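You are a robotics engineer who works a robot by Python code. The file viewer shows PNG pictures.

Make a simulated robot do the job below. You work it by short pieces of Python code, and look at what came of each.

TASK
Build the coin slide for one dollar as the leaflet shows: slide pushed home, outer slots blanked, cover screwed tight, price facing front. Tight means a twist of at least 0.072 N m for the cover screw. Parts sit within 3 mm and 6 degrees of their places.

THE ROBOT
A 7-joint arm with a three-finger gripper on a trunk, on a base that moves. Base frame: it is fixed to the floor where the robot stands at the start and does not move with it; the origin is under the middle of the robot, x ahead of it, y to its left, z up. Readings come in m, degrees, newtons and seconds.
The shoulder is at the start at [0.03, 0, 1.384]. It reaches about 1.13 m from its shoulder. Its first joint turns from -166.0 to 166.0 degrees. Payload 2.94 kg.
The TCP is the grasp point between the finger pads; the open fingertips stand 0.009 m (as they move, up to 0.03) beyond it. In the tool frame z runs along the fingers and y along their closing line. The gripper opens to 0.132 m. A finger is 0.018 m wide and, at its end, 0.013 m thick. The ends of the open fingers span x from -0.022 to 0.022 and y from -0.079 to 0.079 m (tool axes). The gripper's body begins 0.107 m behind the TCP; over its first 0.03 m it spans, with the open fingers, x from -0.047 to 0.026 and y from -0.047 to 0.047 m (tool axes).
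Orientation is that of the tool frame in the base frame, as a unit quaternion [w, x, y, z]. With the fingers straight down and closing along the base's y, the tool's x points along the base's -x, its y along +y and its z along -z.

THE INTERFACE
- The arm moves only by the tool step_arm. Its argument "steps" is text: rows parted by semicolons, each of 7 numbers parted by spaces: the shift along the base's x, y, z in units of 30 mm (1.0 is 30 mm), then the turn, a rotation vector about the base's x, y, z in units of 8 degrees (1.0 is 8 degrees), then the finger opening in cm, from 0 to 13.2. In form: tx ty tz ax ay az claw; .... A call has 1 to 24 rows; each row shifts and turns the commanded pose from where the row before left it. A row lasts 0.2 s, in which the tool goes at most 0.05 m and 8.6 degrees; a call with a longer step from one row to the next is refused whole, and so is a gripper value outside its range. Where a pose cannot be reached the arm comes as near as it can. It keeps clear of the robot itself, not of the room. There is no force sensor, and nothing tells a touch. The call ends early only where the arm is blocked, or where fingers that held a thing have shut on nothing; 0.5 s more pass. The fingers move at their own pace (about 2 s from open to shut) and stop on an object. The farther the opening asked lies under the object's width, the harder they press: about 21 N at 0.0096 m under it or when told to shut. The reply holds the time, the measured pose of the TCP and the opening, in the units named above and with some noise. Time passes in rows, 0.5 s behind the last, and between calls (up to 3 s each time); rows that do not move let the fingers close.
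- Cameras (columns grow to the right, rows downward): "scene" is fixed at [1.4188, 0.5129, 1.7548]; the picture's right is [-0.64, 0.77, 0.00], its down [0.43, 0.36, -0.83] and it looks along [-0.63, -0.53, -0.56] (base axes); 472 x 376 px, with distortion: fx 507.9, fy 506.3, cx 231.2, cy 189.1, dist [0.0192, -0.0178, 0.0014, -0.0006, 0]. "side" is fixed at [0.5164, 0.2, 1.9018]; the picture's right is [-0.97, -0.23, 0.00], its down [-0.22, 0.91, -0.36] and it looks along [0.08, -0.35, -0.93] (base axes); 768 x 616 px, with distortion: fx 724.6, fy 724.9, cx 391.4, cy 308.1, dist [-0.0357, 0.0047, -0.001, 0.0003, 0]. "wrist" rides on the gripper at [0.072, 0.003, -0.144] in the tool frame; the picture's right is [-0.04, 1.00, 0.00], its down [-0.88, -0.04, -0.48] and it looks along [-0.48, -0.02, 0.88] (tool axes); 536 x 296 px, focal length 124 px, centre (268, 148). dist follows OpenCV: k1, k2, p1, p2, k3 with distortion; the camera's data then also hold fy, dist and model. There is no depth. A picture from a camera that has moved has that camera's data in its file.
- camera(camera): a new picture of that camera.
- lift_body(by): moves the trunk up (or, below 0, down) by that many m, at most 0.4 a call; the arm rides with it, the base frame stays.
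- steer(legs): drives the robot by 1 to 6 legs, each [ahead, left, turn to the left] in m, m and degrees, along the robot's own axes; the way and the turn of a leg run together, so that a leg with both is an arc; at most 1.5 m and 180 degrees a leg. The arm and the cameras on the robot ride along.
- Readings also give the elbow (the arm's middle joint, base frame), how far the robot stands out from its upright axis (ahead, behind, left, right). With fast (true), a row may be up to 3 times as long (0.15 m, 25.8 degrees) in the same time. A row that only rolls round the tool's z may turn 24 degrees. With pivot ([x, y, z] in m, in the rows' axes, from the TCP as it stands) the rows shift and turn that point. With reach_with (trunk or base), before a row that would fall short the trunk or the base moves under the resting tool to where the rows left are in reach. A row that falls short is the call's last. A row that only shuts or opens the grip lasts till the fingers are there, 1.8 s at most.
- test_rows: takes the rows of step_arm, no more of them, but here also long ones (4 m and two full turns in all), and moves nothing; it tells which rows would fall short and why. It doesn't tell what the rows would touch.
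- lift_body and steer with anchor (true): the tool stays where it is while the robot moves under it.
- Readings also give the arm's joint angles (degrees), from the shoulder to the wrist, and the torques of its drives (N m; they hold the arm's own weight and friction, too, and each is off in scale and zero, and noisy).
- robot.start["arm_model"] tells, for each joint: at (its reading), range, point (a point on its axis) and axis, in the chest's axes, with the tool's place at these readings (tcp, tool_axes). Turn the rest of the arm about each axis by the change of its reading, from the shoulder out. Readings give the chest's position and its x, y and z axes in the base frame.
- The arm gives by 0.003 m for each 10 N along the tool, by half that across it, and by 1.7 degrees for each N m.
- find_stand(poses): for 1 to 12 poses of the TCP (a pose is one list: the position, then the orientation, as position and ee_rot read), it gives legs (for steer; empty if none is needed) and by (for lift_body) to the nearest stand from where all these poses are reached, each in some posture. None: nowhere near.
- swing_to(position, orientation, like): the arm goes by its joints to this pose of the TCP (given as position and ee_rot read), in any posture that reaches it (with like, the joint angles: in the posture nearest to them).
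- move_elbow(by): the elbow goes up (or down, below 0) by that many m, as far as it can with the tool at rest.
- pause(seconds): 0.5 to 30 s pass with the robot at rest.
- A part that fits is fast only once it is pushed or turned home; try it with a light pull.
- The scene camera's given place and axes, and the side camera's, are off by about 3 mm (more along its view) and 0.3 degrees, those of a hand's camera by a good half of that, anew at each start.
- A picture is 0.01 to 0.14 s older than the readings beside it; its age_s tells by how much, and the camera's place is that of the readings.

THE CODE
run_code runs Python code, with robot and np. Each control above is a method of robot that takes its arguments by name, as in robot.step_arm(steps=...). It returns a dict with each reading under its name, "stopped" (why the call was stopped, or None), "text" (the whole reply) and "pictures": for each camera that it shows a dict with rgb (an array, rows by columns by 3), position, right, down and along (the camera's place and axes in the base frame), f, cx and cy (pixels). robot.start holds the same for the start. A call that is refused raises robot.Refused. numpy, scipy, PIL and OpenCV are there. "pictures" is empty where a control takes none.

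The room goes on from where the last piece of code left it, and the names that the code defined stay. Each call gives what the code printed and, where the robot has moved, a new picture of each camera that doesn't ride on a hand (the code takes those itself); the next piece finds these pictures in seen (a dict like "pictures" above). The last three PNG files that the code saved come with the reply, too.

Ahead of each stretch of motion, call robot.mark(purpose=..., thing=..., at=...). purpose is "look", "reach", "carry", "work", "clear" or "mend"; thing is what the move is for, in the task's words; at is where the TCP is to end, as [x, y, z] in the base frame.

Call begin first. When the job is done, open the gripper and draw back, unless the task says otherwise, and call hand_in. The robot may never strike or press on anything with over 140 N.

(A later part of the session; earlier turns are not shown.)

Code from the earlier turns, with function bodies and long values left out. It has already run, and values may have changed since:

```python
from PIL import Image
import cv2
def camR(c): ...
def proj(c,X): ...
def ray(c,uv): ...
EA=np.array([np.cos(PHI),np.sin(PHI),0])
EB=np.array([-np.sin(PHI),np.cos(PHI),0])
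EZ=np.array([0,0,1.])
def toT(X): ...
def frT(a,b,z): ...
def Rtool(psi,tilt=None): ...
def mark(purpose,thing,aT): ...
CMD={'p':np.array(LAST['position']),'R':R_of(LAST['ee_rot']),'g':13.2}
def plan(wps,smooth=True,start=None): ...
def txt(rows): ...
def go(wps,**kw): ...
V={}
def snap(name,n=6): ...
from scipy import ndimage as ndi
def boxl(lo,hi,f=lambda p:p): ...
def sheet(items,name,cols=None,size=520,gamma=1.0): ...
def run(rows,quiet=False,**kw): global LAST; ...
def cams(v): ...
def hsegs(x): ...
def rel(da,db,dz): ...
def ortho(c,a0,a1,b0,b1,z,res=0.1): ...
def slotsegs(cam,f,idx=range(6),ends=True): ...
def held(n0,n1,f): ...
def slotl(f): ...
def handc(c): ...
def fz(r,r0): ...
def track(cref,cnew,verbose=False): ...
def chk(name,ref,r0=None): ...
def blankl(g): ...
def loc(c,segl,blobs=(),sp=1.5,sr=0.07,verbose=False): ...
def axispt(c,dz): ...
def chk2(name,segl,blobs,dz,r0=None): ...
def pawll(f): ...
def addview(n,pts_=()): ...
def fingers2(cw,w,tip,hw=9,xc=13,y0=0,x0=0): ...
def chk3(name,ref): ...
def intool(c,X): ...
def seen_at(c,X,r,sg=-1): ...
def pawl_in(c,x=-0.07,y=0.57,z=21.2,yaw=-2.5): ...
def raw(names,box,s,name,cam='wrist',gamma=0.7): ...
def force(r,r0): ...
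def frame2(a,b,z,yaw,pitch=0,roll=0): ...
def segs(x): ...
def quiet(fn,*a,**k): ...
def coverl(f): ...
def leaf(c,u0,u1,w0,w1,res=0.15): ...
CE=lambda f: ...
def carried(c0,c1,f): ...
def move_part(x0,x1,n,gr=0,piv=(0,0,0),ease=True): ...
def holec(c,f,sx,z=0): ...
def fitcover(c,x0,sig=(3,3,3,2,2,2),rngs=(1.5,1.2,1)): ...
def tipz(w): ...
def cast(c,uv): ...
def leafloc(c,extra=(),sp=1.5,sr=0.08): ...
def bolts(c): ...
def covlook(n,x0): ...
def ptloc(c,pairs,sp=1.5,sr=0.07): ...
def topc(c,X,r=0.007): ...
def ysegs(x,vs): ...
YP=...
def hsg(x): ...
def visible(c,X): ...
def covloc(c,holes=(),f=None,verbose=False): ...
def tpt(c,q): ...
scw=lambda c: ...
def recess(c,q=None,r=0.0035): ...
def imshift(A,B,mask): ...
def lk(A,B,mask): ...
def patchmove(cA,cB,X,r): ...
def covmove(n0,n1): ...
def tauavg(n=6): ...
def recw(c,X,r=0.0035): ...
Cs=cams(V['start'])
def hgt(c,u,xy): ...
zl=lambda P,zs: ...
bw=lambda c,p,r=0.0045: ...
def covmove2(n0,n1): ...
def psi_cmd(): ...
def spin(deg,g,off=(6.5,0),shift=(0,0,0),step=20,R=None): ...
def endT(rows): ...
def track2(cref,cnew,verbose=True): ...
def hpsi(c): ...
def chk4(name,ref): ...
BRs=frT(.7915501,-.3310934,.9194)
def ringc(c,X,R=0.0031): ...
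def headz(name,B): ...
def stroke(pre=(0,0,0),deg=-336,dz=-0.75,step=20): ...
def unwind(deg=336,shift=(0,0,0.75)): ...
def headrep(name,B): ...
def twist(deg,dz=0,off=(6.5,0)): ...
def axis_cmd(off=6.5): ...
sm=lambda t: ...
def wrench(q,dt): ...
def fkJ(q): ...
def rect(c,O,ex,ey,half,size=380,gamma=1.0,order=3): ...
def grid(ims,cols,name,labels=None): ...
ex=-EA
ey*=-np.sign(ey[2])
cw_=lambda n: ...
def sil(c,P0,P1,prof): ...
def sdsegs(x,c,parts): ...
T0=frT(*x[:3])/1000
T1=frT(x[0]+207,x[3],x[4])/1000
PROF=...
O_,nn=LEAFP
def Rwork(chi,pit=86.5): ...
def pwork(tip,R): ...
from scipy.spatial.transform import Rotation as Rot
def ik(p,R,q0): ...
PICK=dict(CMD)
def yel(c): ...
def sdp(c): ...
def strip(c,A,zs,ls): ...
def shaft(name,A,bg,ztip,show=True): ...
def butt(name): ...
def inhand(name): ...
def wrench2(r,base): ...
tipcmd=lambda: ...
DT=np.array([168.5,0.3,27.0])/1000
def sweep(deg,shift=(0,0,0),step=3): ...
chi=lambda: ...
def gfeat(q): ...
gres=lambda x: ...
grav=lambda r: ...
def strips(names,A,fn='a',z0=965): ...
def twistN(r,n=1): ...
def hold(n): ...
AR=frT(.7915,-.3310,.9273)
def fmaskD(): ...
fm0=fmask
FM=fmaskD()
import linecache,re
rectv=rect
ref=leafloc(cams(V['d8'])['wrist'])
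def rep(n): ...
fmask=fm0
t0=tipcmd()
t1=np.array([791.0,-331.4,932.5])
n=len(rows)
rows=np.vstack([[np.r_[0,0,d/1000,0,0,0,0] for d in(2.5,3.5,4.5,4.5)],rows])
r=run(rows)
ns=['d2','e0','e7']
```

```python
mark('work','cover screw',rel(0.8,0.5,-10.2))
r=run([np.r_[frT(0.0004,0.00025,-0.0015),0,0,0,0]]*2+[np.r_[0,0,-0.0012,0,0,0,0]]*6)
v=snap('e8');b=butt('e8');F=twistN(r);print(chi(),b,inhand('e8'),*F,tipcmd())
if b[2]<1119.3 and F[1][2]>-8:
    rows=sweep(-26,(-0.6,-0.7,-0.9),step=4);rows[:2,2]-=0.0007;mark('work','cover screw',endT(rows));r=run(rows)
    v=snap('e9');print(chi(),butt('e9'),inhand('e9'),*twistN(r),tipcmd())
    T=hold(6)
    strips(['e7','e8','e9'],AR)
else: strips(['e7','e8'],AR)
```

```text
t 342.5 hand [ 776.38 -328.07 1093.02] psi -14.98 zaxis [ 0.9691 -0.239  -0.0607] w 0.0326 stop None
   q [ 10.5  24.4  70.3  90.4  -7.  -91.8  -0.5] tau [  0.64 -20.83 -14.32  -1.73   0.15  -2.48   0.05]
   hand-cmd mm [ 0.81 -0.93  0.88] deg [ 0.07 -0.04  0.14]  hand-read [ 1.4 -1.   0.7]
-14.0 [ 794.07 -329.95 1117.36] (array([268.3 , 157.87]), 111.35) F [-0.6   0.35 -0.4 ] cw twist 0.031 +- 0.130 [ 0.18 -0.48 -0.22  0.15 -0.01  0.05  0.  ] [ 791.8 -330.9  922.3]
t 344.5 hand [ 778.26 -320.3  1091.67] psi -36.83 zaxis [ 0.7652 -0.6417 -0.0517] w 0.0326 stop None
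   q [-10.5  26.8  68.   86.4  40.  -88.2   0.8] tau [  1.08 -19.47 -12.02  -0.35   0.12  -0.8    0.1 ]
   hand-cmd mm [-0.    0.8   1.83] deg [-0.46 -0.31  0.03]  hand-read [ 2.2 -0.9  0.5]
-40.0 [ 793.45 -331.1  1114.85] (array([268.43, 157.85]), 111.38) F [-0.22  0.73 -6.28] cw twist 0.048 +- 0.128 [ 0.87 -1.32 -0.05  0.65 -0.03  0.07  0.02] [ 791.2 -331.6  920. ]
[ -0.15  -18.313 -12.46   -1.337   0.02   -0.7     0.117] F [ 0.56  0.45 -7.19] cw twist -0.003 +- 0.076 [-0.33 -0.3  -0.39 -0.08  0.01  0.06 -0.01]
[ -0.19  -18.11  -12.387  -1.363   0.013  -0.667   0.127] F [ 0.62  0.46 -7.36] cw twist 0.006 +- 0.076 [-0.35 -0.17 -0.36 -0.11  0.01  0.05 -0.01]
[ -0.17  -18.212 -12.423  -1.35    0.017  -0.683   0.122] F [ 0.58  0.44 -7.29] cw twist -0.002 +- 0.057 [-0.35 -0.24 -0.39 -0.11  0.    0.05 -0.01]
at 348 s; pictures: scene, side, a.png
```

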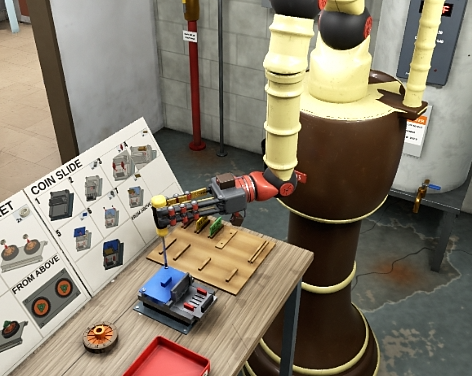

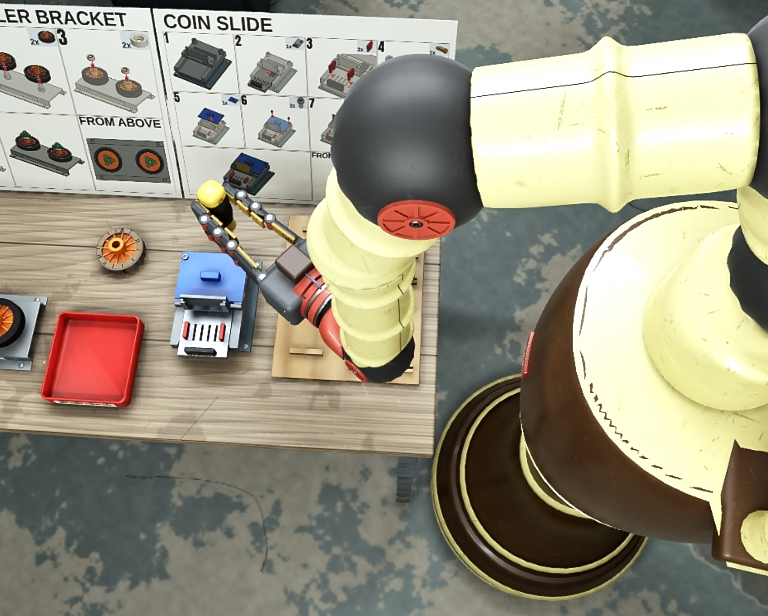

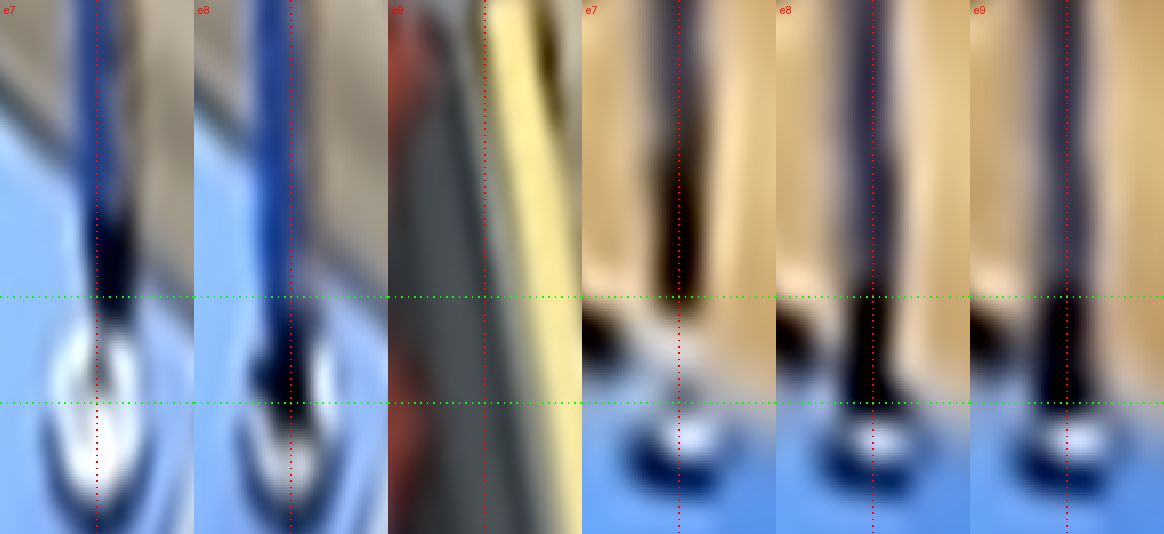

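```python
rows=sweep(-24,(-0.3,-0.4,-0.4),step=4);mark('work','cover screw',endT(rows));r=run(rows)
v=snap('e10');print(chi(),butt('e10'),inhand('e10'),*twistN(r),tipcmd())
T=hold(6)
strips(['e8','e9','e10'],AR)
```

```text
t 349.3 hand [ 783.36 -316.42 1092.7 ] psi -60.05 zaxis [ 0.4452 -0.8938 -0.0542] w 0.0326 stop None
   q [-19.6  33.8  60.4  76.8  73.4 -84.3  -8.5] tau [  0.64 -20.   -12.09  -2.06   0.48   0.18   0.16]
   hand-cmd mm [0.01 0.73 3.26] deg [-0.43 -0.01  0.49]  hand-read [0.2 1.2 2.1]
-64.0 [ 792.51 -332.75 1114.54] (array([268.35, 158.03]), 111.43) F [  0.5    0.63 -10.24] cw twist 0.438 +- 0.119 [ 0.1  -0.49  0.27  0.09 -0.    0.01  0.01] [ 790.9 -332.   919.6]
[  0.327 -19.813 -12.63   -2.207   0.423   0.313  -0.027] F [-0.65  1.1  -9.74] cw twist 0.141 +- 0.073 [ 0.15 -0.5  -0.75 -0.58  0.    0.11 -0.03]
[  0.55  -19.793 -12.203  -1.977   0.323   0.263   0.01 ] F [ -0.16   0.44 -10.19] cw twist 0.087 +- 0.073 [ 0.14 -0.55 -0.26 -0.22  0.    0.06 -0.01]
[  0.438 -19.803 -12.417  -2.092   0.373   0.288  -0.008] F [-0.45  0.76 -9.97] cw twist 0.104 +- 0.056 [ 0.14 -0.55 -0.53 -0.43  0.    0.08 -0.01]
at 352 s; pictures: scene, side, a.png
```

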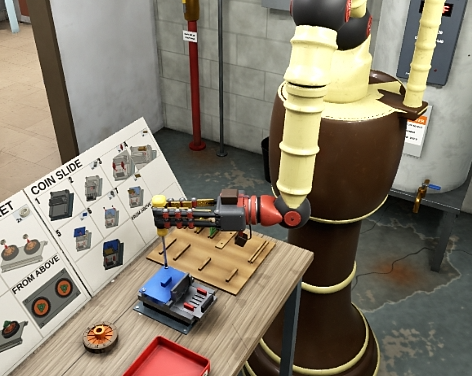

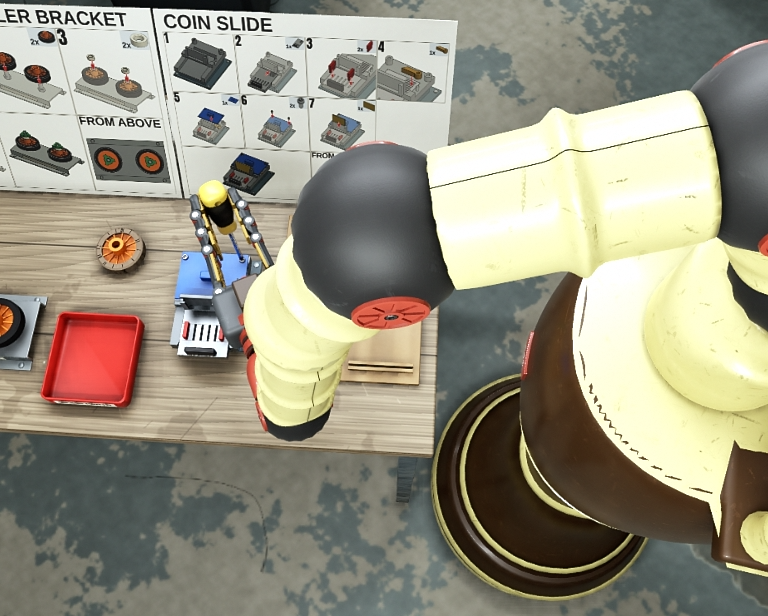

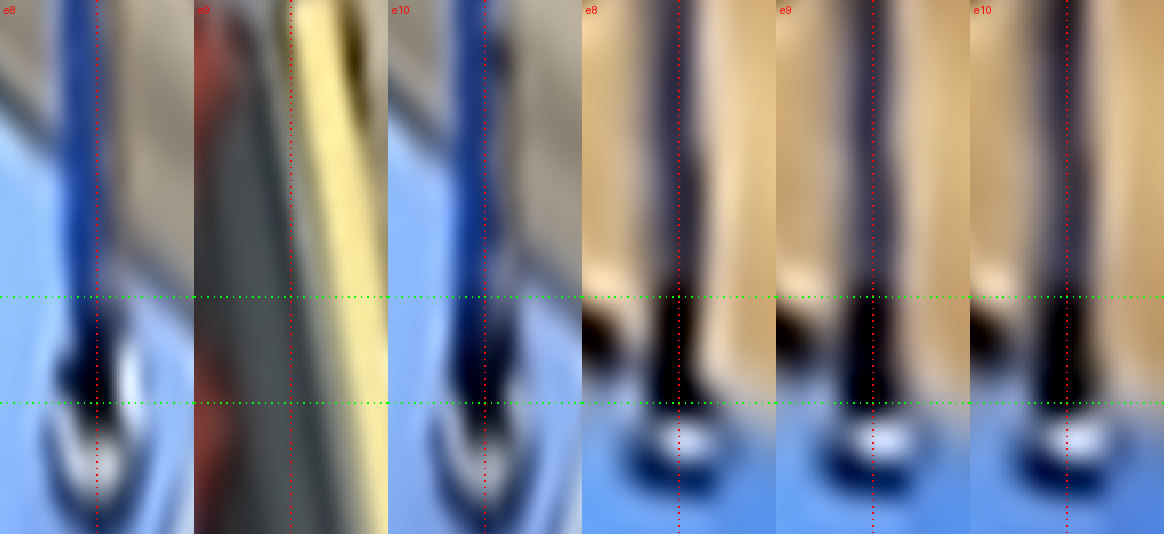

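```python
rows=sweep(-8,(0,0,0),step=2.5);mark('work','cover screw',endT(rows));r=run(rows);print(*twistN(r))
T=hold(14)
v=snap('e11');print(chi(),butt('e11'),inhand('e11'))
strips(['e9','e10','e11'],AR)
```

```text
t 353.6 hand [ 787.42 -315.48 1091.76] psi -67.85 zaxis [ 0.3183 -0.9463 -0.0572] w 0.0326 stop None
   q [-20.7  37.   57.2  72.8  82.6 -85.  -12.9] tau [  0.44 -21.83 -14.01  -3.3    0.37  -0.66   0.09]
   hand-cmd mm [1.93 0.76 2.33] deg [-0.27  0.12  0.6 ]  hand-read [ 0.8 -0.8  1.2]
F [ 0.17  0.65 -7.3 ] cw twist 0.390 +- 0.119 [-0.1   0.4  -0.04 -0.2   0.   -0.02 -0.  ]
[  0.463 -22.73  -14.247  -2.926   0.283  -0.731  -0.009] F [-0.46  0.92 -6.5 ] cw twist 0.193 +- 0.054 [ 0.16 -0.31 -0.32  0.    0.    0.04 -0.  ]
[  0.71  -22.7   -14.204  -3.056   0.224  -0.707  -0.037] F [-0.43  0.45 -6.76] cw twist 0.101 +- 0.054 [ 0.23 -0.45 -0.41 -0.21  0.    0.06 -0.01]
[  0.586 -22.715 -14.226  -2.991   0.254  -0.719  -0.023] F [-0.46  0.68 -6.63] cw twist 0.144 +- 0.044 [ 0.19 -0.39 -0.37 -0.11  0.    0.05 -0.  ]
-72.0 [ 792.38 -332.55 1115.06] (array([268.41, 157.98]), 111.43)
at 361 s; pictures: scene, side, a.png
```

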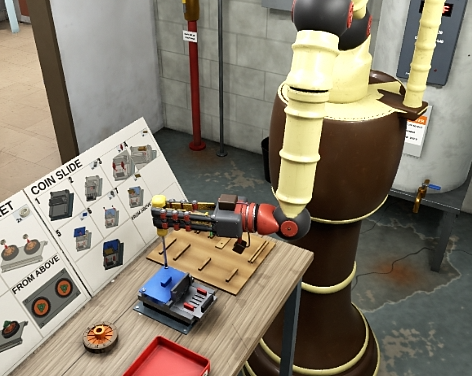

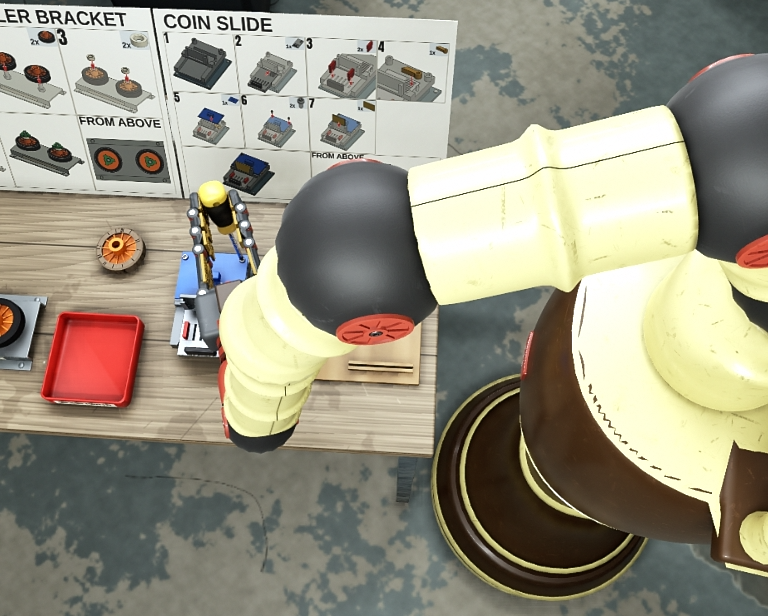

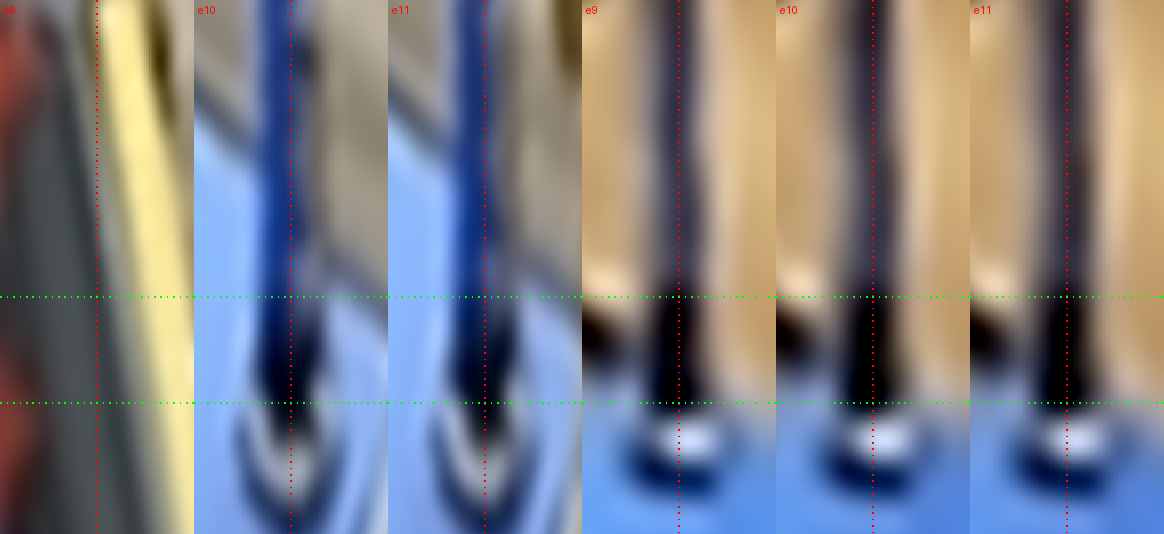

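```python
PK=toT(PICK['p'])
W=[(rel(0,0,8),None,0,0.003),(rel(0,0,26),None,0,0.009)]
for tip,ch,pt in[((772,-325,960),-64,83),((705,-285,960),-44,65),((615,-210,948),-21,38),((540,-145,925),-4,10)]:
    W.append((pwork(tip,Rwork(ch,pt)),Rwork(ch,pt),0,0.035,7.3))
W+=[((PK[0],PK[1],0.918),PICK['R'],0,0.022),((PK[0],PK[1],0.902),None,0,0.008),((PK[0],PK[1],0.8958),None,0,0.003)]
rows=plan(W);p=CMD['p'].copy();R=CMD['R']
for x in rows:
    p=p+x[:3];R=Rot.from_rotvec(x[3:6])*R;print((1000*toT(p+R.apply(DT))).round(),(1000*toT(p)).round(),(1000*toT(p+R.apply([.095,0,-.144]))).round(),(1000*toT(p+R.apply([0,0,-.268]))).round())
e=(PICK['R']*R.inv()).as_rotvec();rows[-5,3:6]+=e;print(len(rows),np.degrees(np.linalg.norm(e)))
t=robot.test_rows(steps=txt(rows[:24]))['text'];print(t)
if t=='every row is in reach':
    mark('carry','screwdriver',(PK[0],PK[1],0.8958));r=run(rows[:-24],quiet=True) if len(rows)>24 else None;r=run(rows[-24:])
    v=snap('f0');C=cams(v);print(wrench(r['joint angles'],np.array(r['joint torques'])-grav(r)))
    sheet([(C['wrist'],frT(.635,-.13,.878),0.1,[]),(C['side'],frT(.585,-.13,.878),0.1,[('red',sil(C['side'],T0,T1,PROF))]),(C['scene'],frT(.645,-.13,.878),0.1,[('red',sil(C['scene'],T0,T1,PROF))])],'a',size=520)
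```

```text
[ 791. -332.  921.] [ 785. -316. 1091.] [ 739. -174. 1005.] [ 703.  -62. 1107.]
[ 791. -332.  924.] [ 785. -316. 1093.] [ 739. -174. 1007.] [ 703.  -62. 1110.]
[ 791. -332.  926.] [ 785. -316. 1096.] [ 739. -174. 1010.] [ 703.  -62. 1112.]
[ 791. -332.  932.] [ 785. -316. 1102.] [ 739. -174. 1016.] [ 703.  -62. 1118.]
[ 791. -332.  941.] [ 785. -316. 1111.] [ 739. -174. 1025.] [ 703.  -62. 1127.]
[ 786. -330.  949.] [ 781. -317. 1119.] [ 730. -175. 1035.] [ 690.  -66. 1140.]
[ 777. -327.  956.] [ 773. -319. 1127.] [ 711. -179. 1048.] [ 665.  -75. 1155.]
[ 764. -319.  959.] [ 765. -319. 1130.] [ 690. -181. 1059.] [ 639.  -87. 1173.]
[ 748. -308.  958.] [ 758. -319. 1128.] [ 667. -184. 1070.] [ 615. -101. 1192.]
[ 731. -298.  958.] [ 750. -318. 1127.] [ 646. -188. 1081.] [ 592. -119. 1210.]
[ 714. -289.  959.] [ 742. -318. 1125.] [ 625. -195. 1093.] [ 573. -138. 1229.]
[ 696. -276.  957.] [ 737. -311. 1119.] [ 609. -197. 1102.] [ 560. -152. 1243.]
[ 677. -258.  953.] [ 734. -298. 1109.] [ 596. -194. 1108.] [ 557. -160. 1255.]
[ 658. -243.  950.] [ 731. -285. 1099.] [ 586. -192. 1114.] [ 556. -169. 1265.]
[ 641. -228.  948.] [ 728. -272. 1088.] [ 578. -192. 1120.] [ 559. -178. 1274.]
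[ 623. -216.  948.] [ 725. -258. 1078.] [ 573. -193. 1125.] [ 565. -188. 1281.]
[ 606. -203.  944.] [ 721. -242. 1064.] [ 570. -189. 1127.] [ 576. -190. 1283.]
[ 588. -188.  939.] [ 717. -223. 1045.] [ 569. -180. 1123.] [ 590. -184. 1278.]
[ 572. -175.  934.] [ 712. -204. 1027.] [ 570. -171. 1120.] [ 606. -176. 1272.]
[ 558. -162.  930.] [ 708. -185. 1008.] [ 574. -162. 1115.] [ 625. -168. 1263.]
[ 546. -151.  926.] [ 703. -166.  990.] [ 579. -153. 1109.] [ 644. -159. 1251.]
[ 536. -143.  921.] [ 698. -153.  973.] [ 583. -146. 1101.] [ 658. -150. 1238.]
[ 529. -138.  912.] [ 694. -145.  957.] [ 584. -140. 1090.] [ 664. -143. 1224.]
[ 523. -133.  903.] [ 689. -137.  942.] [ 585. -135. 1079.] [ 671. -136. 1209.]
[ 517. -129.  895.] [ 684. -129.  926.] [ 586. -129. 1068.] [ 678. -129. 1194.]
[ 514. -126.  887.] [ 682. -125.  914.] [ 587. -126. 1058.] [ 682. -125. 1182.]
[ 514. -126.  879.] [ 682. -125.  906.] [ 587. -126. 1050.] [ 682. -125. 1174.]
[ 514. -126.  874.] [ 682. -125.  901.] [ 587. -126. 1045.] [ 682. -125. 1169.]
[ 514. -126.  872.] [ 682. -125.  899.] [ 587. -126. 1043.] [ 682. -125. 1167.]
[ 514. -126.  870.] [ 682. -125.  897.] [ 587. -126. 1041.] [ 682. -125. 1165.]
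[ 514. -126.  869.] [ 682. -125.  896.] [ 587. -126. 1040.] [ 682. -125. 1164.]
31 0.08929550303570688
every row is in reach
t 369.1 hand [ 682.93 -125.51  897.3 ] psi 0.28 zaxis [ 0.0084  0.0017 -1.    ] w 0.0326 stop None
   q [-13.3  62.   -6.4 122.7   8.5   1.   -5.8] tau [  0.6  -28.04 -13.05  -0.49   0.27   0.05  -0.09]
   hand-cmd mm [ 0.93 -0.11  1.5 ] deg [ 0.1  -0.48 -0.12]  hand-read [1.2 1.  1.5]
(array([-0.6, -0.4,  2.7]), array([-0.1, -0.2,  0.2,  0.5,  0.1, -0.2]))
at 369 s; pictures: scene, side, a.png
```

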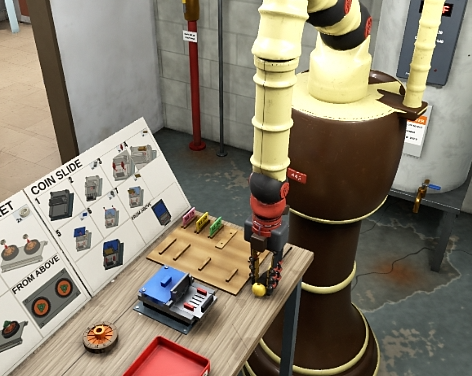

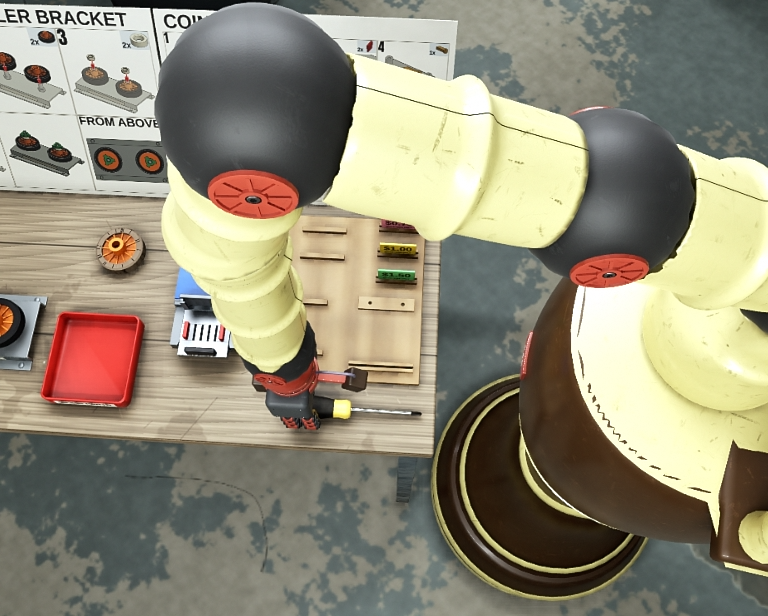

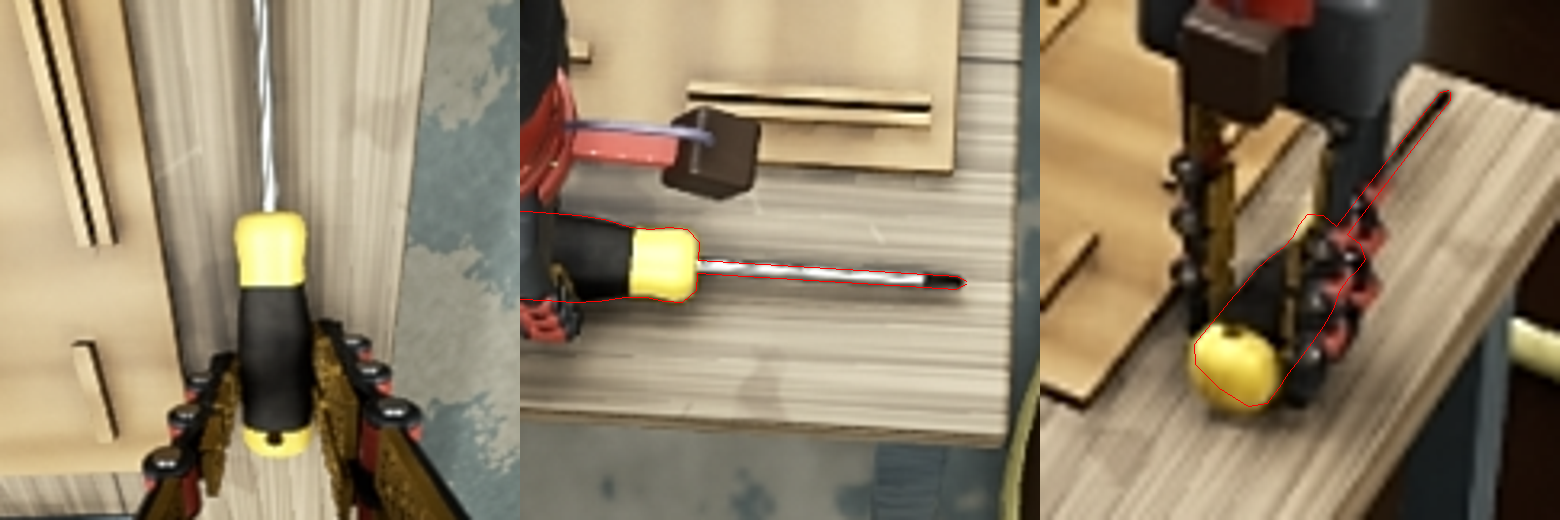

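```python
GR=frT(.804,-.2555,.9495);GL=frT(.8648,-.2555,.9495)
def best(X,k):
    cand=[]
    for n,vv in V.items():
        if 'cw' not in vv or n[0] in 'de': continue
        c=vv['cw']
        if (X-c['position'])@camR(c)[2]>0.02 and visible(c,X):
            u=proj(c,[X,X+EA*.001,X+EB*.001]);J=u[1:]-u[0];cand.append((round(np.linalg.svd(J)[1].min(),2),n,(1000*toT(c['position'])).round()))
    cand.sort(key=lambda x:-x[0]);return cand[:k]
print(best(GR,22));print(best(GL,22))
ns=['u10','t15','t17','c4','b7','t16']
grid([rectv(V[n]['cw'],frT(.8344,-.2555,.9495),-EA,EB,0.042,size=520) for n in ns],3,'a',ns)
print(YP)
```

```text
[(np.float64(1.15), 't15', array([ 840., -278., 1093.])), (np.float64(1.1), 't16', array([ 854., -270., 1092.])), (np.float64(0.9), 'u10', array([ 806., -303., 1102.])), (np.float64(0.86), 'b9', array([ 860., -292., 1078.])), (np.float64(0.86), 'b10', array([ 861., -292., 1078.])), (np.float64(0.86), 'b11', array([ 861., -292., 1078.])), (np.float64(0.86), 'b12', array([ 861., -292., 1079.])), (np.float64(0.84), 'b8', array([ 860., -292., 1082.])), (np.float64(0.8), 'b5', array([ 859., -292., 1091.])), (np.float64(0.8), 'b6', array([ 859., -292., 1091.])), (np.float64(0.8), 'b7', array([ 860., -292., 1090.])), (np.float64(0.75), 't17', array([ 908., -273., 1091.])), (np.float64(0.7), 'k3', array([ 706., -291., 1070.])), (np.float64(0.69), 'u3', array([ 857., -335., 1093.])), (np.float64(0.68), 'u4_0', array([ 857., -337., 1093.])), (np.float64(0.68), 'u6', array([ 857., -337., 1091.])), (np.float64(0.68), 'u8', array([ 857., -337., 1091.])), (np.float64(0.68), 'u9', array([ 857., -337., 1091.])), (np.float64(0.67), 'k8', array([ 765., -321., 1126.])), (np.float64(0.67), 'u1', array([ 858., -337., 1093.])), (np.float64(0.67), 'u4_1', array([ 856.,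 -337., 1098.])), (np.float64(0.61), 'k5', array([ 701., -286., 1033.]))]
[(np.float64(1.03), 't16', array([ 854., -270., 1092.])), (np.float64(0.98), 't15', array([ 840., -278., 1093.])), (np.float64(0.94), 't17', array([ 908., -273., 1091.])), (np.float64(0.91), 'u3', array([ 857., -335., 1093.])), (np.float64(0.9), 'u6', array([ 857., -337., 1091.])), (np.float64(0.9), 'u8', array([ 857., -337., 1091.])), (np.float64(0.9), 'u9', array([ 857., -337., 1091.])), (np.float64(0.89), 'u1', array([ 858., -337., 1093.])), (np.float64(0.89), 'u4_0', array([ 857., -337., 1093.])), (np.float64(0.87), 'u4_1', array([ 856., -337., 1098.])), (np.float64(0.82), 'c4', array([ 807., -293., 1081.])), (np.float64(0.82), 'c5', array([ 807., -294., 1080.])), (np.float64(0.82), 'c6', array([ 807., -294., 1082.])), (np.float64(0.82), 'c7', array([ 807., -294., 1081.])), (np.float64(0.78), 'c3', array([ 807., -294., 1090.])), (np.float64(0.76), 'c2', array([ 806., -293., 1097.])), (np.float64(0.72), 'u5', array([ 847., -363., 1091.])), (np.float64(0.72), 'u7', array([ 848., -364., 1092.])), (np.float64(0.71), 's7', array([ 847., -364., 1093.])), (np.float64(0.71), 's8', array([ 847., -364., 1091.])), (np.float64(0.71), 's9', array([ 848., -365., 1091.])), (np.float64(0.71), 'u2', array([ 850., -363., 1094.]))]
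[ 562.2921 -378.5563  905.2416   -0.0305   56.4297    3.4604]
at 369 s; pictures: a.png
```

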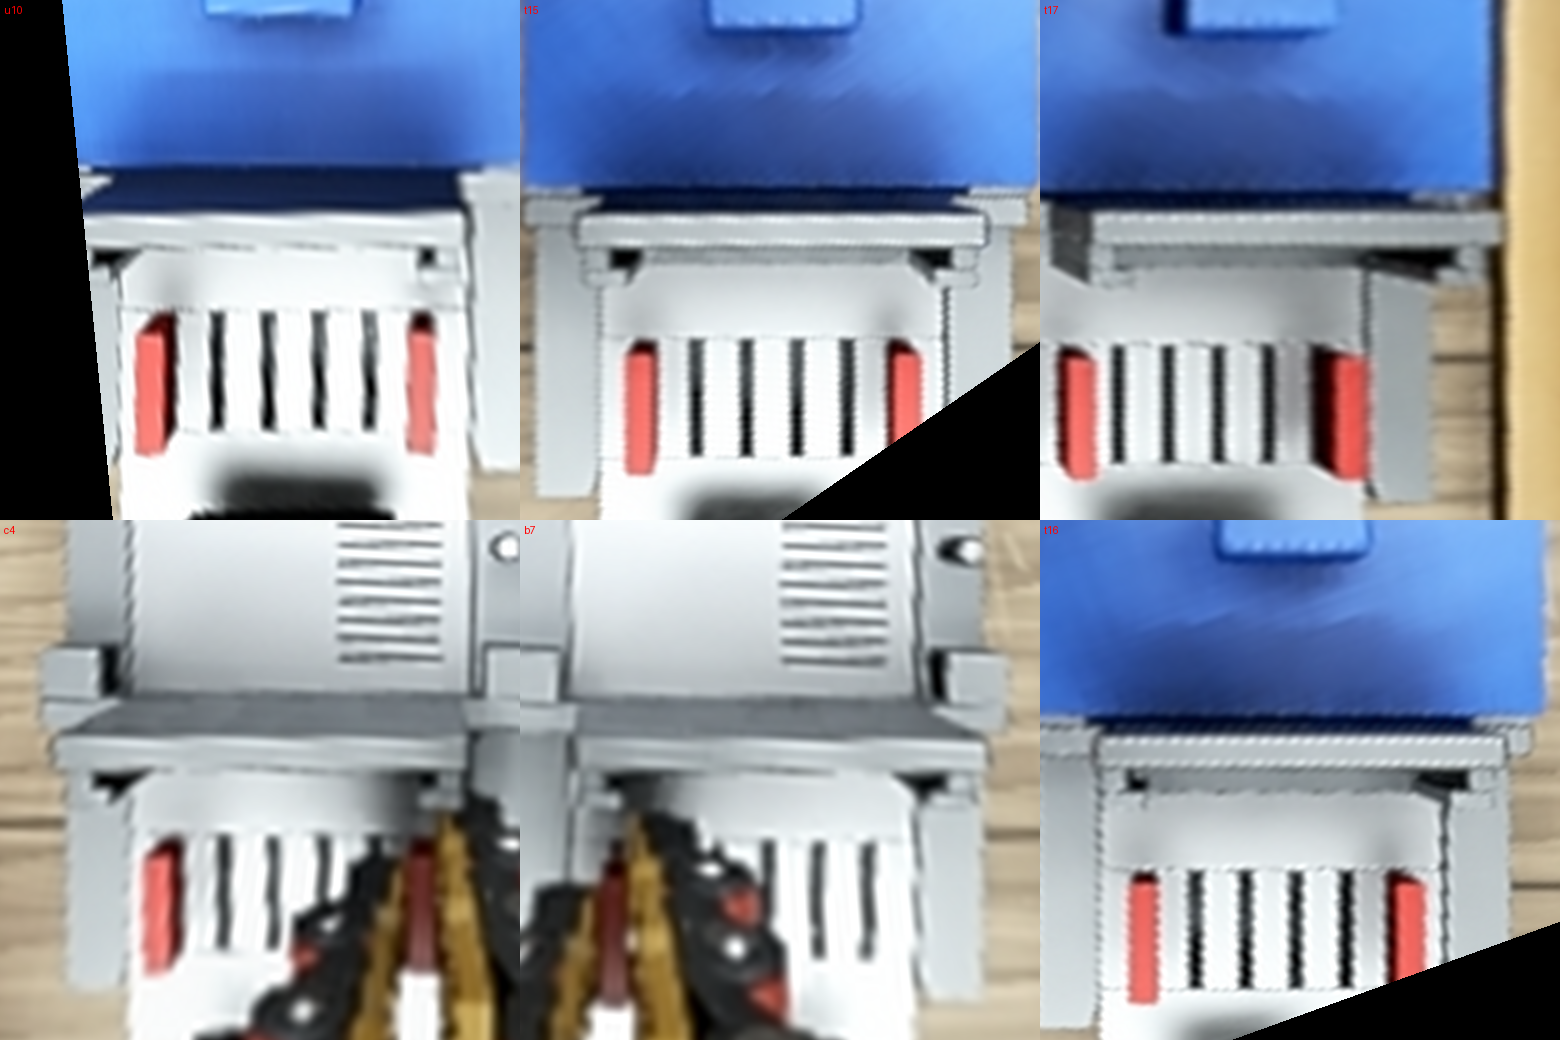

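```python
def ortho(c,O,ex,ey,hx,hy,s=16,gamma=1.0,tick=5,lab=None):
    X,Y=np.meshgrid(np.arange(-hx,hx,1/s),np.arange(-hy,hy,1/s));U=proj(c,O+(X.reshape(-1,1)*ex+Y.reshape(-1,1)*ey)/1000)-.5
    I=np.stack([ndi.map_coordinates(c['rgb'][...,k].astype(float),[U[:,1],U[:,0]],order=3) for k in range(3)],-1).reshape(*X.shape,3)
    I=(255*(np.clip(I,0,255)/255)**gamma).astype(np.uint8)
    for x in np.arange(-(hx//tick)*tick,hx,tick):
        for y in np.arange(-(hy//tick)*tick,hy,tick): cv2.circle(I,(int((x+hx)*s),int((y+hy)*s)),1,(255,0,0) if x and y else (0,200,0),-1)
    return I
ns=['t15','t16','t17','u10','c4','b10','u3','b7']
grid([ortho(V[n]['cw'],frT(.8344,-.2555,.9495),-EA,EB,38,11,s=10,gamma=1.4) for n in ns],2,'a',ns)
Cd=cams(V['d3'])
grid([ortho(Cd[k],frT(.8344,-.2535,.930),-EA,-EZ,45,32,s=8,gamma=.7) for k in('side','scene')],2,'b')
ims=[]
for px_ in((340,131),(248,173)):
    o,d=ray(Cs['side'],px_);X=o+d*((O_-o)@nn/(d@nn));cand=[]
    for n,vv in V.items():
        c=vv.get('cw') or cams(vv)['wrist']
        if (X-c['position'])@camR(c)[2]>0.02 and visible(c,X):
            u=proj(c,[X,X+ex*.001,X+ey*.001]);cand.append((np.linalg.svd(u[1:]-u[0])[1].min(),n,c))
    cand.sort(key=lambda x:-x[0]);print([(round(a,2),n) for a,n,c in cand[:4]]);ims.append(rectv(cand[0][2],X,ex,ey,0.04,size=750))
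grid(ims,2,'c')
```

```text
[(np.float64(0.98), 'e3'), (np.float64(0.97), 'v4'), (np.float64(0.95), 'v3'), (np.float64(0.78), 't15')]
[(np.float64(0.87), 's9'), (np.float64(0.86), 's8'), (np.float64(0.86), 'u5'), (np.float64(0.86), 'u7')]
at 369 s; pictures: a.png, b.png, c.png
```

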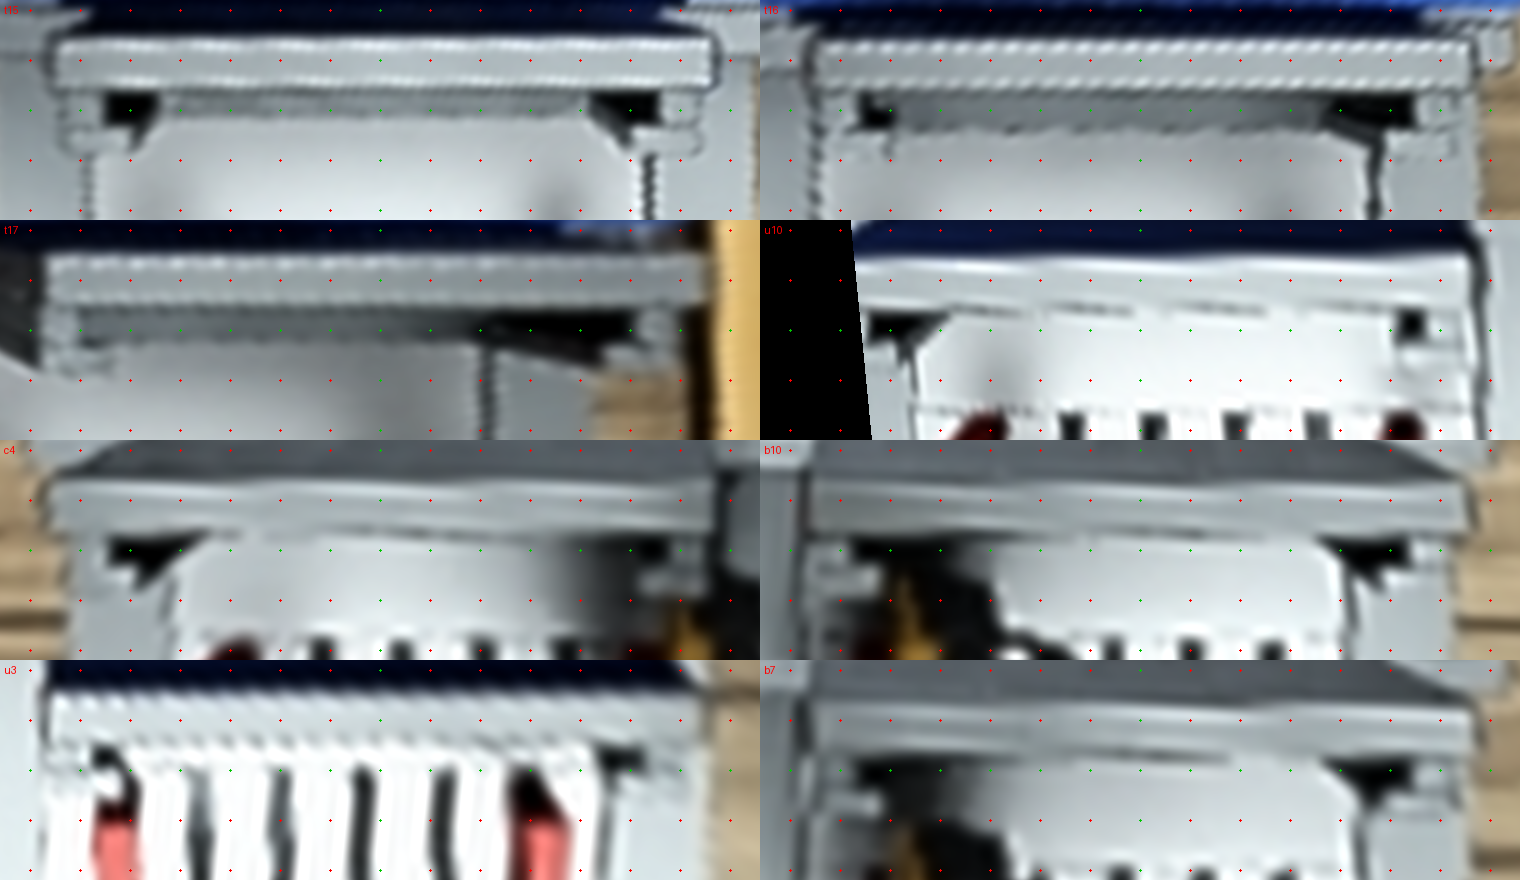

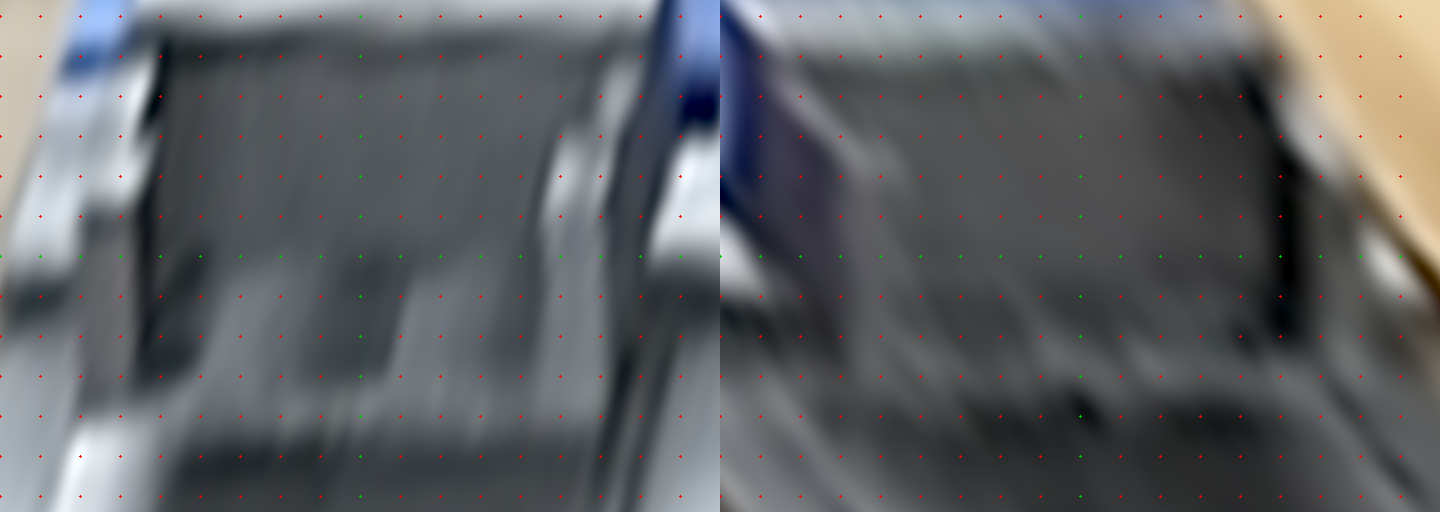

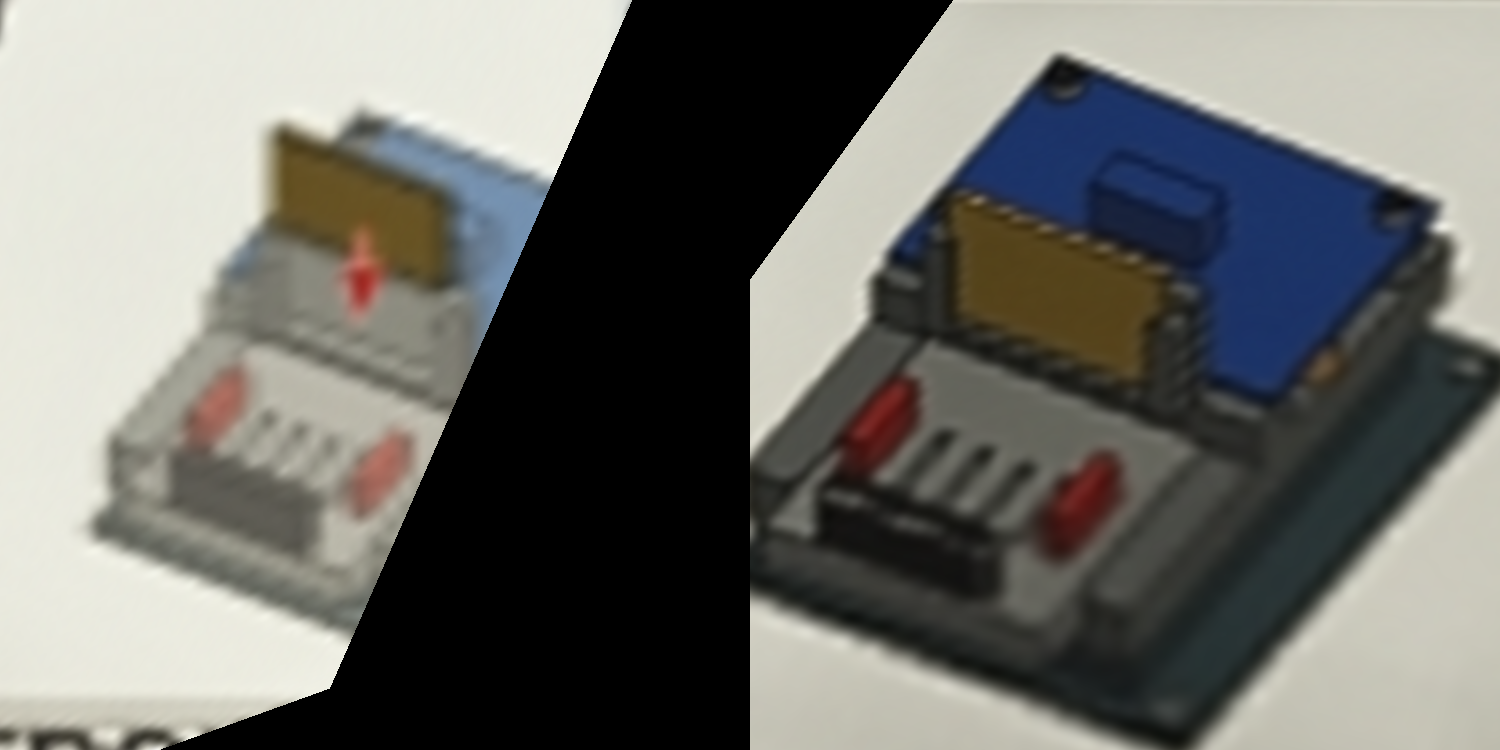

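```python
mark('clear','screwdriver',rel(0,0,42))
r=run(np.vstack([np.r_[np.zeros(6),4.4],plan([(rel(0,0,10),None,4.4,0.01),(rel(0,0,42),None,4.4,0.017)])]),quiet=True)
mark('reach','price plate',(0.563,-0.378,0.9265))
r=go([((0.66,-0.17,0.962),Rtool(0),3.0,0.03),((0.570,-0.362,0.962),None,1.6,0.04),((0.563,-0.378,0.950),None,1.6,0.015),((0.563,-0.378,0.939),None,1.6,0.008)])
v=snap('g0');C=cams(v)
cg0=leafloc(C['wrist']);v['cw']=cg0;print(axispt(cg0,0),axispt(cg0,0)-1000*toT(CMD['p']),hpsi(cg0))
fy=frame2(*YP[:4]);pl=lambda f,h=36:boxl((-28.15,-1.5,-h),(28.15,1.5,0),lambda p:f(*p))
print(intool(cg0,fy(0,0,0)))
sheet([(cg0,fy(0,0,-10),0.055,[('red',pl(fy))]),(C['side'],frT(.615,-.13,.878),0.125,[('red',sil(C['side'],T0,T1,PROF))]),(Cd['side'],fy(0,0,-10),0.045,[('red',pl(fy))]),(cg0,fy(0,0,-10),0.055,[]),(C['scene'],fy(0,0,-10),0.06,[('red',pl(fy))]),(cams(V['d1'])['scene'],fy(0,0,-10),0.06,[('red',pl(fy))])],'a',cols=3,size=520)
```

```text
t 375.2 hand [ 564.44 -377.51  940.01] psi 0.02 zaxis [ 0.0002  0.0024 -1.    ] w 0.0163 stop None
   q [ 22.9  52.7  -1.2 129.8  -5.2  -1.6 -28.1] tau [  0.83 -24.04 -12.53  -0.35   0.07   0.05   0.03]
   hand-cmd mm [1.44 0.49 1.01] deg [ 0.14 -0.01  0.02]  hand-read [0.  2.4 0.1]
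[ 564.42 -377.95  940.98] [1.42 0.05 1.98] 0.086
[ 2.18 -0.68 35.73]
at 375 s; pictures: scene, side, a.png
```

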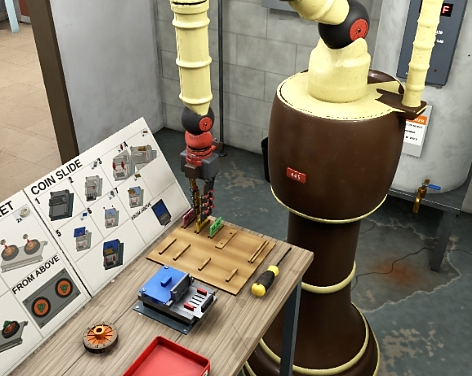

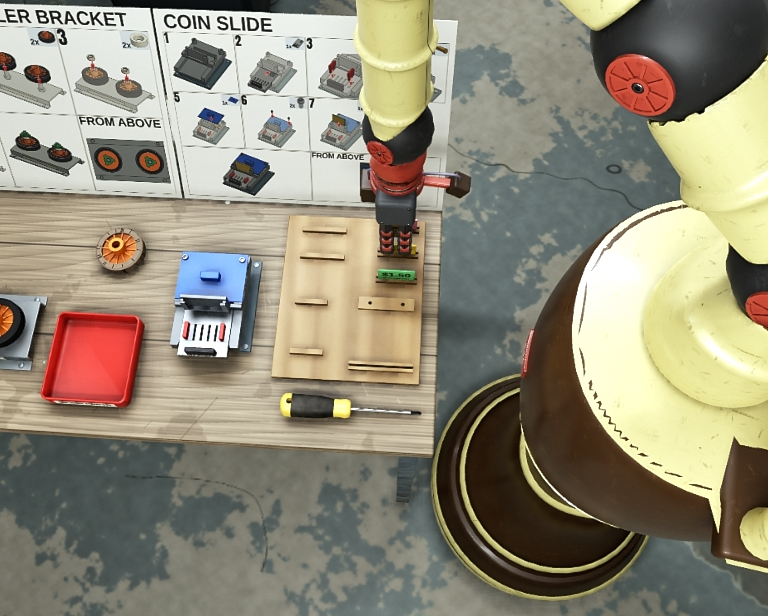

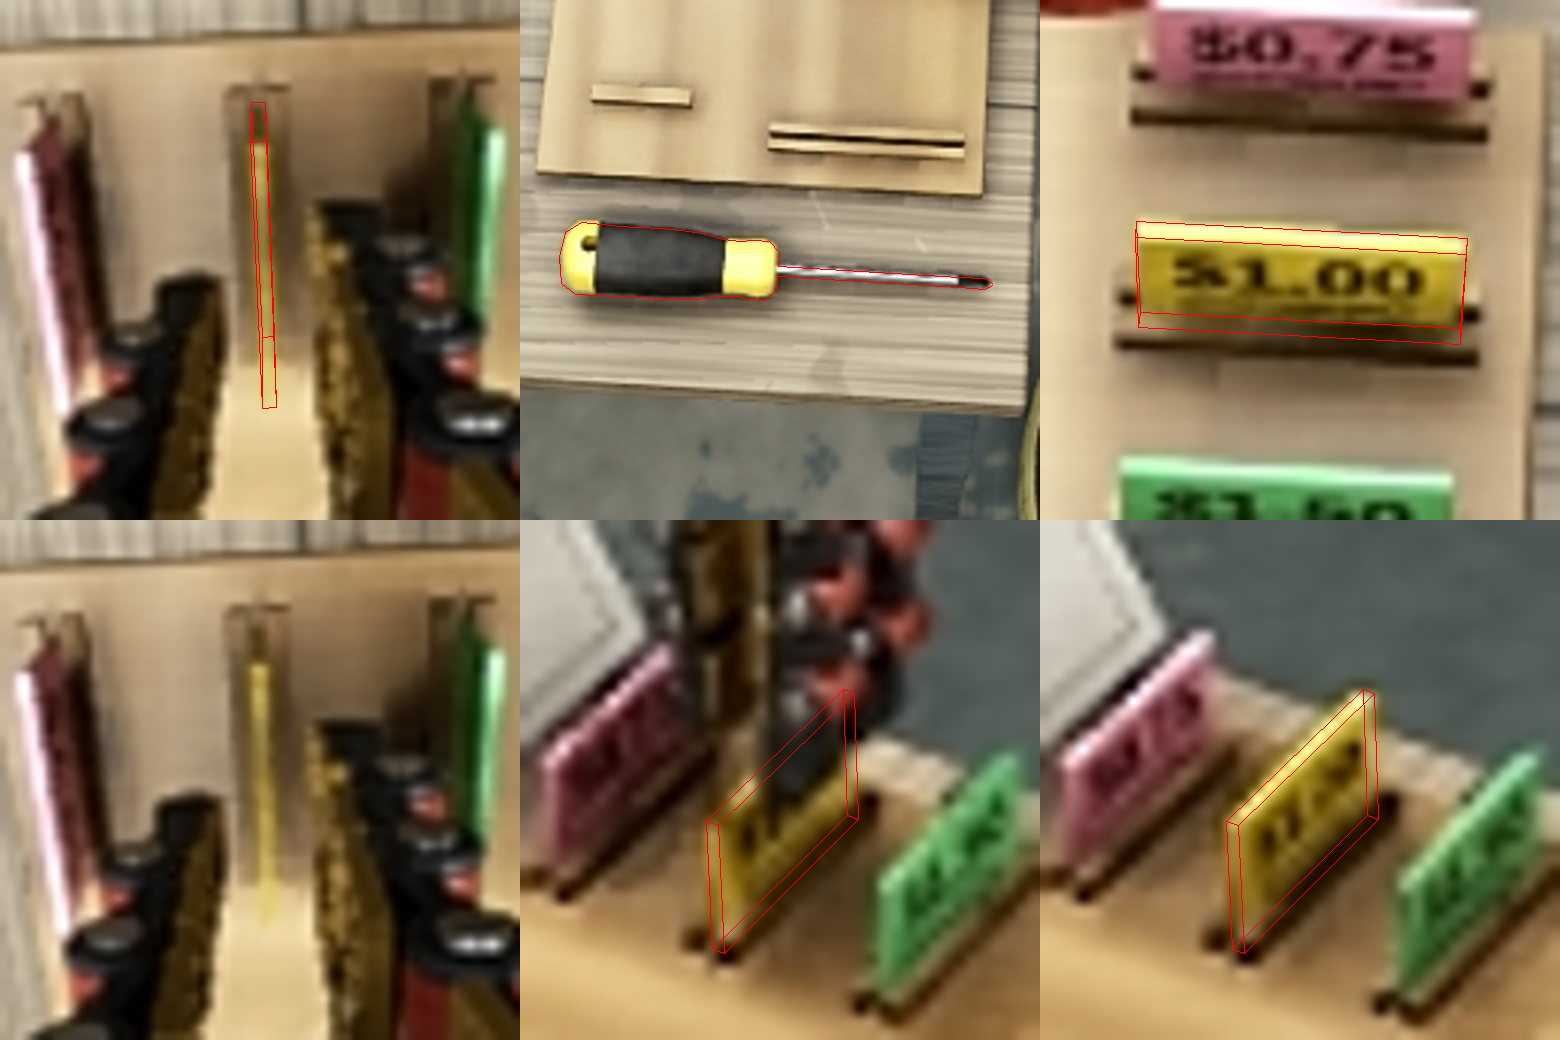

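```python
mark('reach','price plate',rel(-2,-0.5,-16.5))
r=go([(rel(-2,-0.5,-10),None,1.6,0.006),(rel(-2,-0.5,-16.5),None,1.6,0.004)])
cg1=chk4('g1',cg0);q=intool(cg1,fy(0,0,0));print(q)
if abs(q[1])<1.3 and 17.5<q[2]<20.6:
    r=run([np.r_[np.zeros(6),0]]*2)
    cg2=chk4('g2',cg1);print(intool(cg2,fy(0,0,0)));C=cams(V['g2'])
    sheet([(cg2,fy(0,0,-10),0.055,[('red',pl(fy))]),(C['side'],fy(0,0,-10),0.045,[('red',pl(fy))]),(C['scene'],fy(0,0,-10),0.05,[('red',pl(fy)),('lime',fingers2(cg2,3,25.2))])],'a',cols=3,size=520)
```

```text
t 376.6 hand [ 561.81 -379.03  924.29] psi -0.01 zaxis [-0.      0.0016 -1.    ] w 0.0163 stop None
   q [ 23.2  54.7  -0.3 128.4  -4.6  -3.  -28.9] tau [  0.92 -24.72 -12.01  -0.72   0.31  -0.07  -0.04]
   hand-cmd mm [ 0.81 -0.53  1.79] deg [ 0.09  0.   -0.01]  hand-read [-0.8 -0.1  1.5]
track2 114 med 0.13 [ 0.15  0.66  0.39 -0.   -0.11 -0.03]
   TRUE hand [ 562.59 -378.62  924.27] true-cmd [ 1.59 -0.12  1.77] psi 0.016 cmd 0.0 grip pt [ 556.09 -378.49  901.77]
[ 0.3  -0.01 19.02]
t 377.8 hand [ 562.14 -379.14  924.62] psi -0.01 zaxis [-0.0011  0.0021 -1.    ] w 0.003 stop None
   q [ 23.2  54.7  -0.4 128.4  -4.7  -2.8 -28.8] tau [  0.53 -24.84 -11.77   0.02   0.13   0.04  -0.03]
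   hand-cmd mm [ 1.14 -0.64  2.12] deg [ 0.12  0.06 -0.01]  hand-read [-0.8 -0.   1.4]
track2 135 med 0.05 [ 0.13  0.58  0.81 -0.03 -0.1  -0.02]
   TRUE hand [ 562.98 -378.75  924.15] true-cmd [ 1.98 -0.25  1.65] psi 0.019 cmd 0.0 grip pt [ 556.45 -378.62  901.66]
[ 0.66  0.12 18.91]
at 378 s; pictures: scene, side, a.png
```

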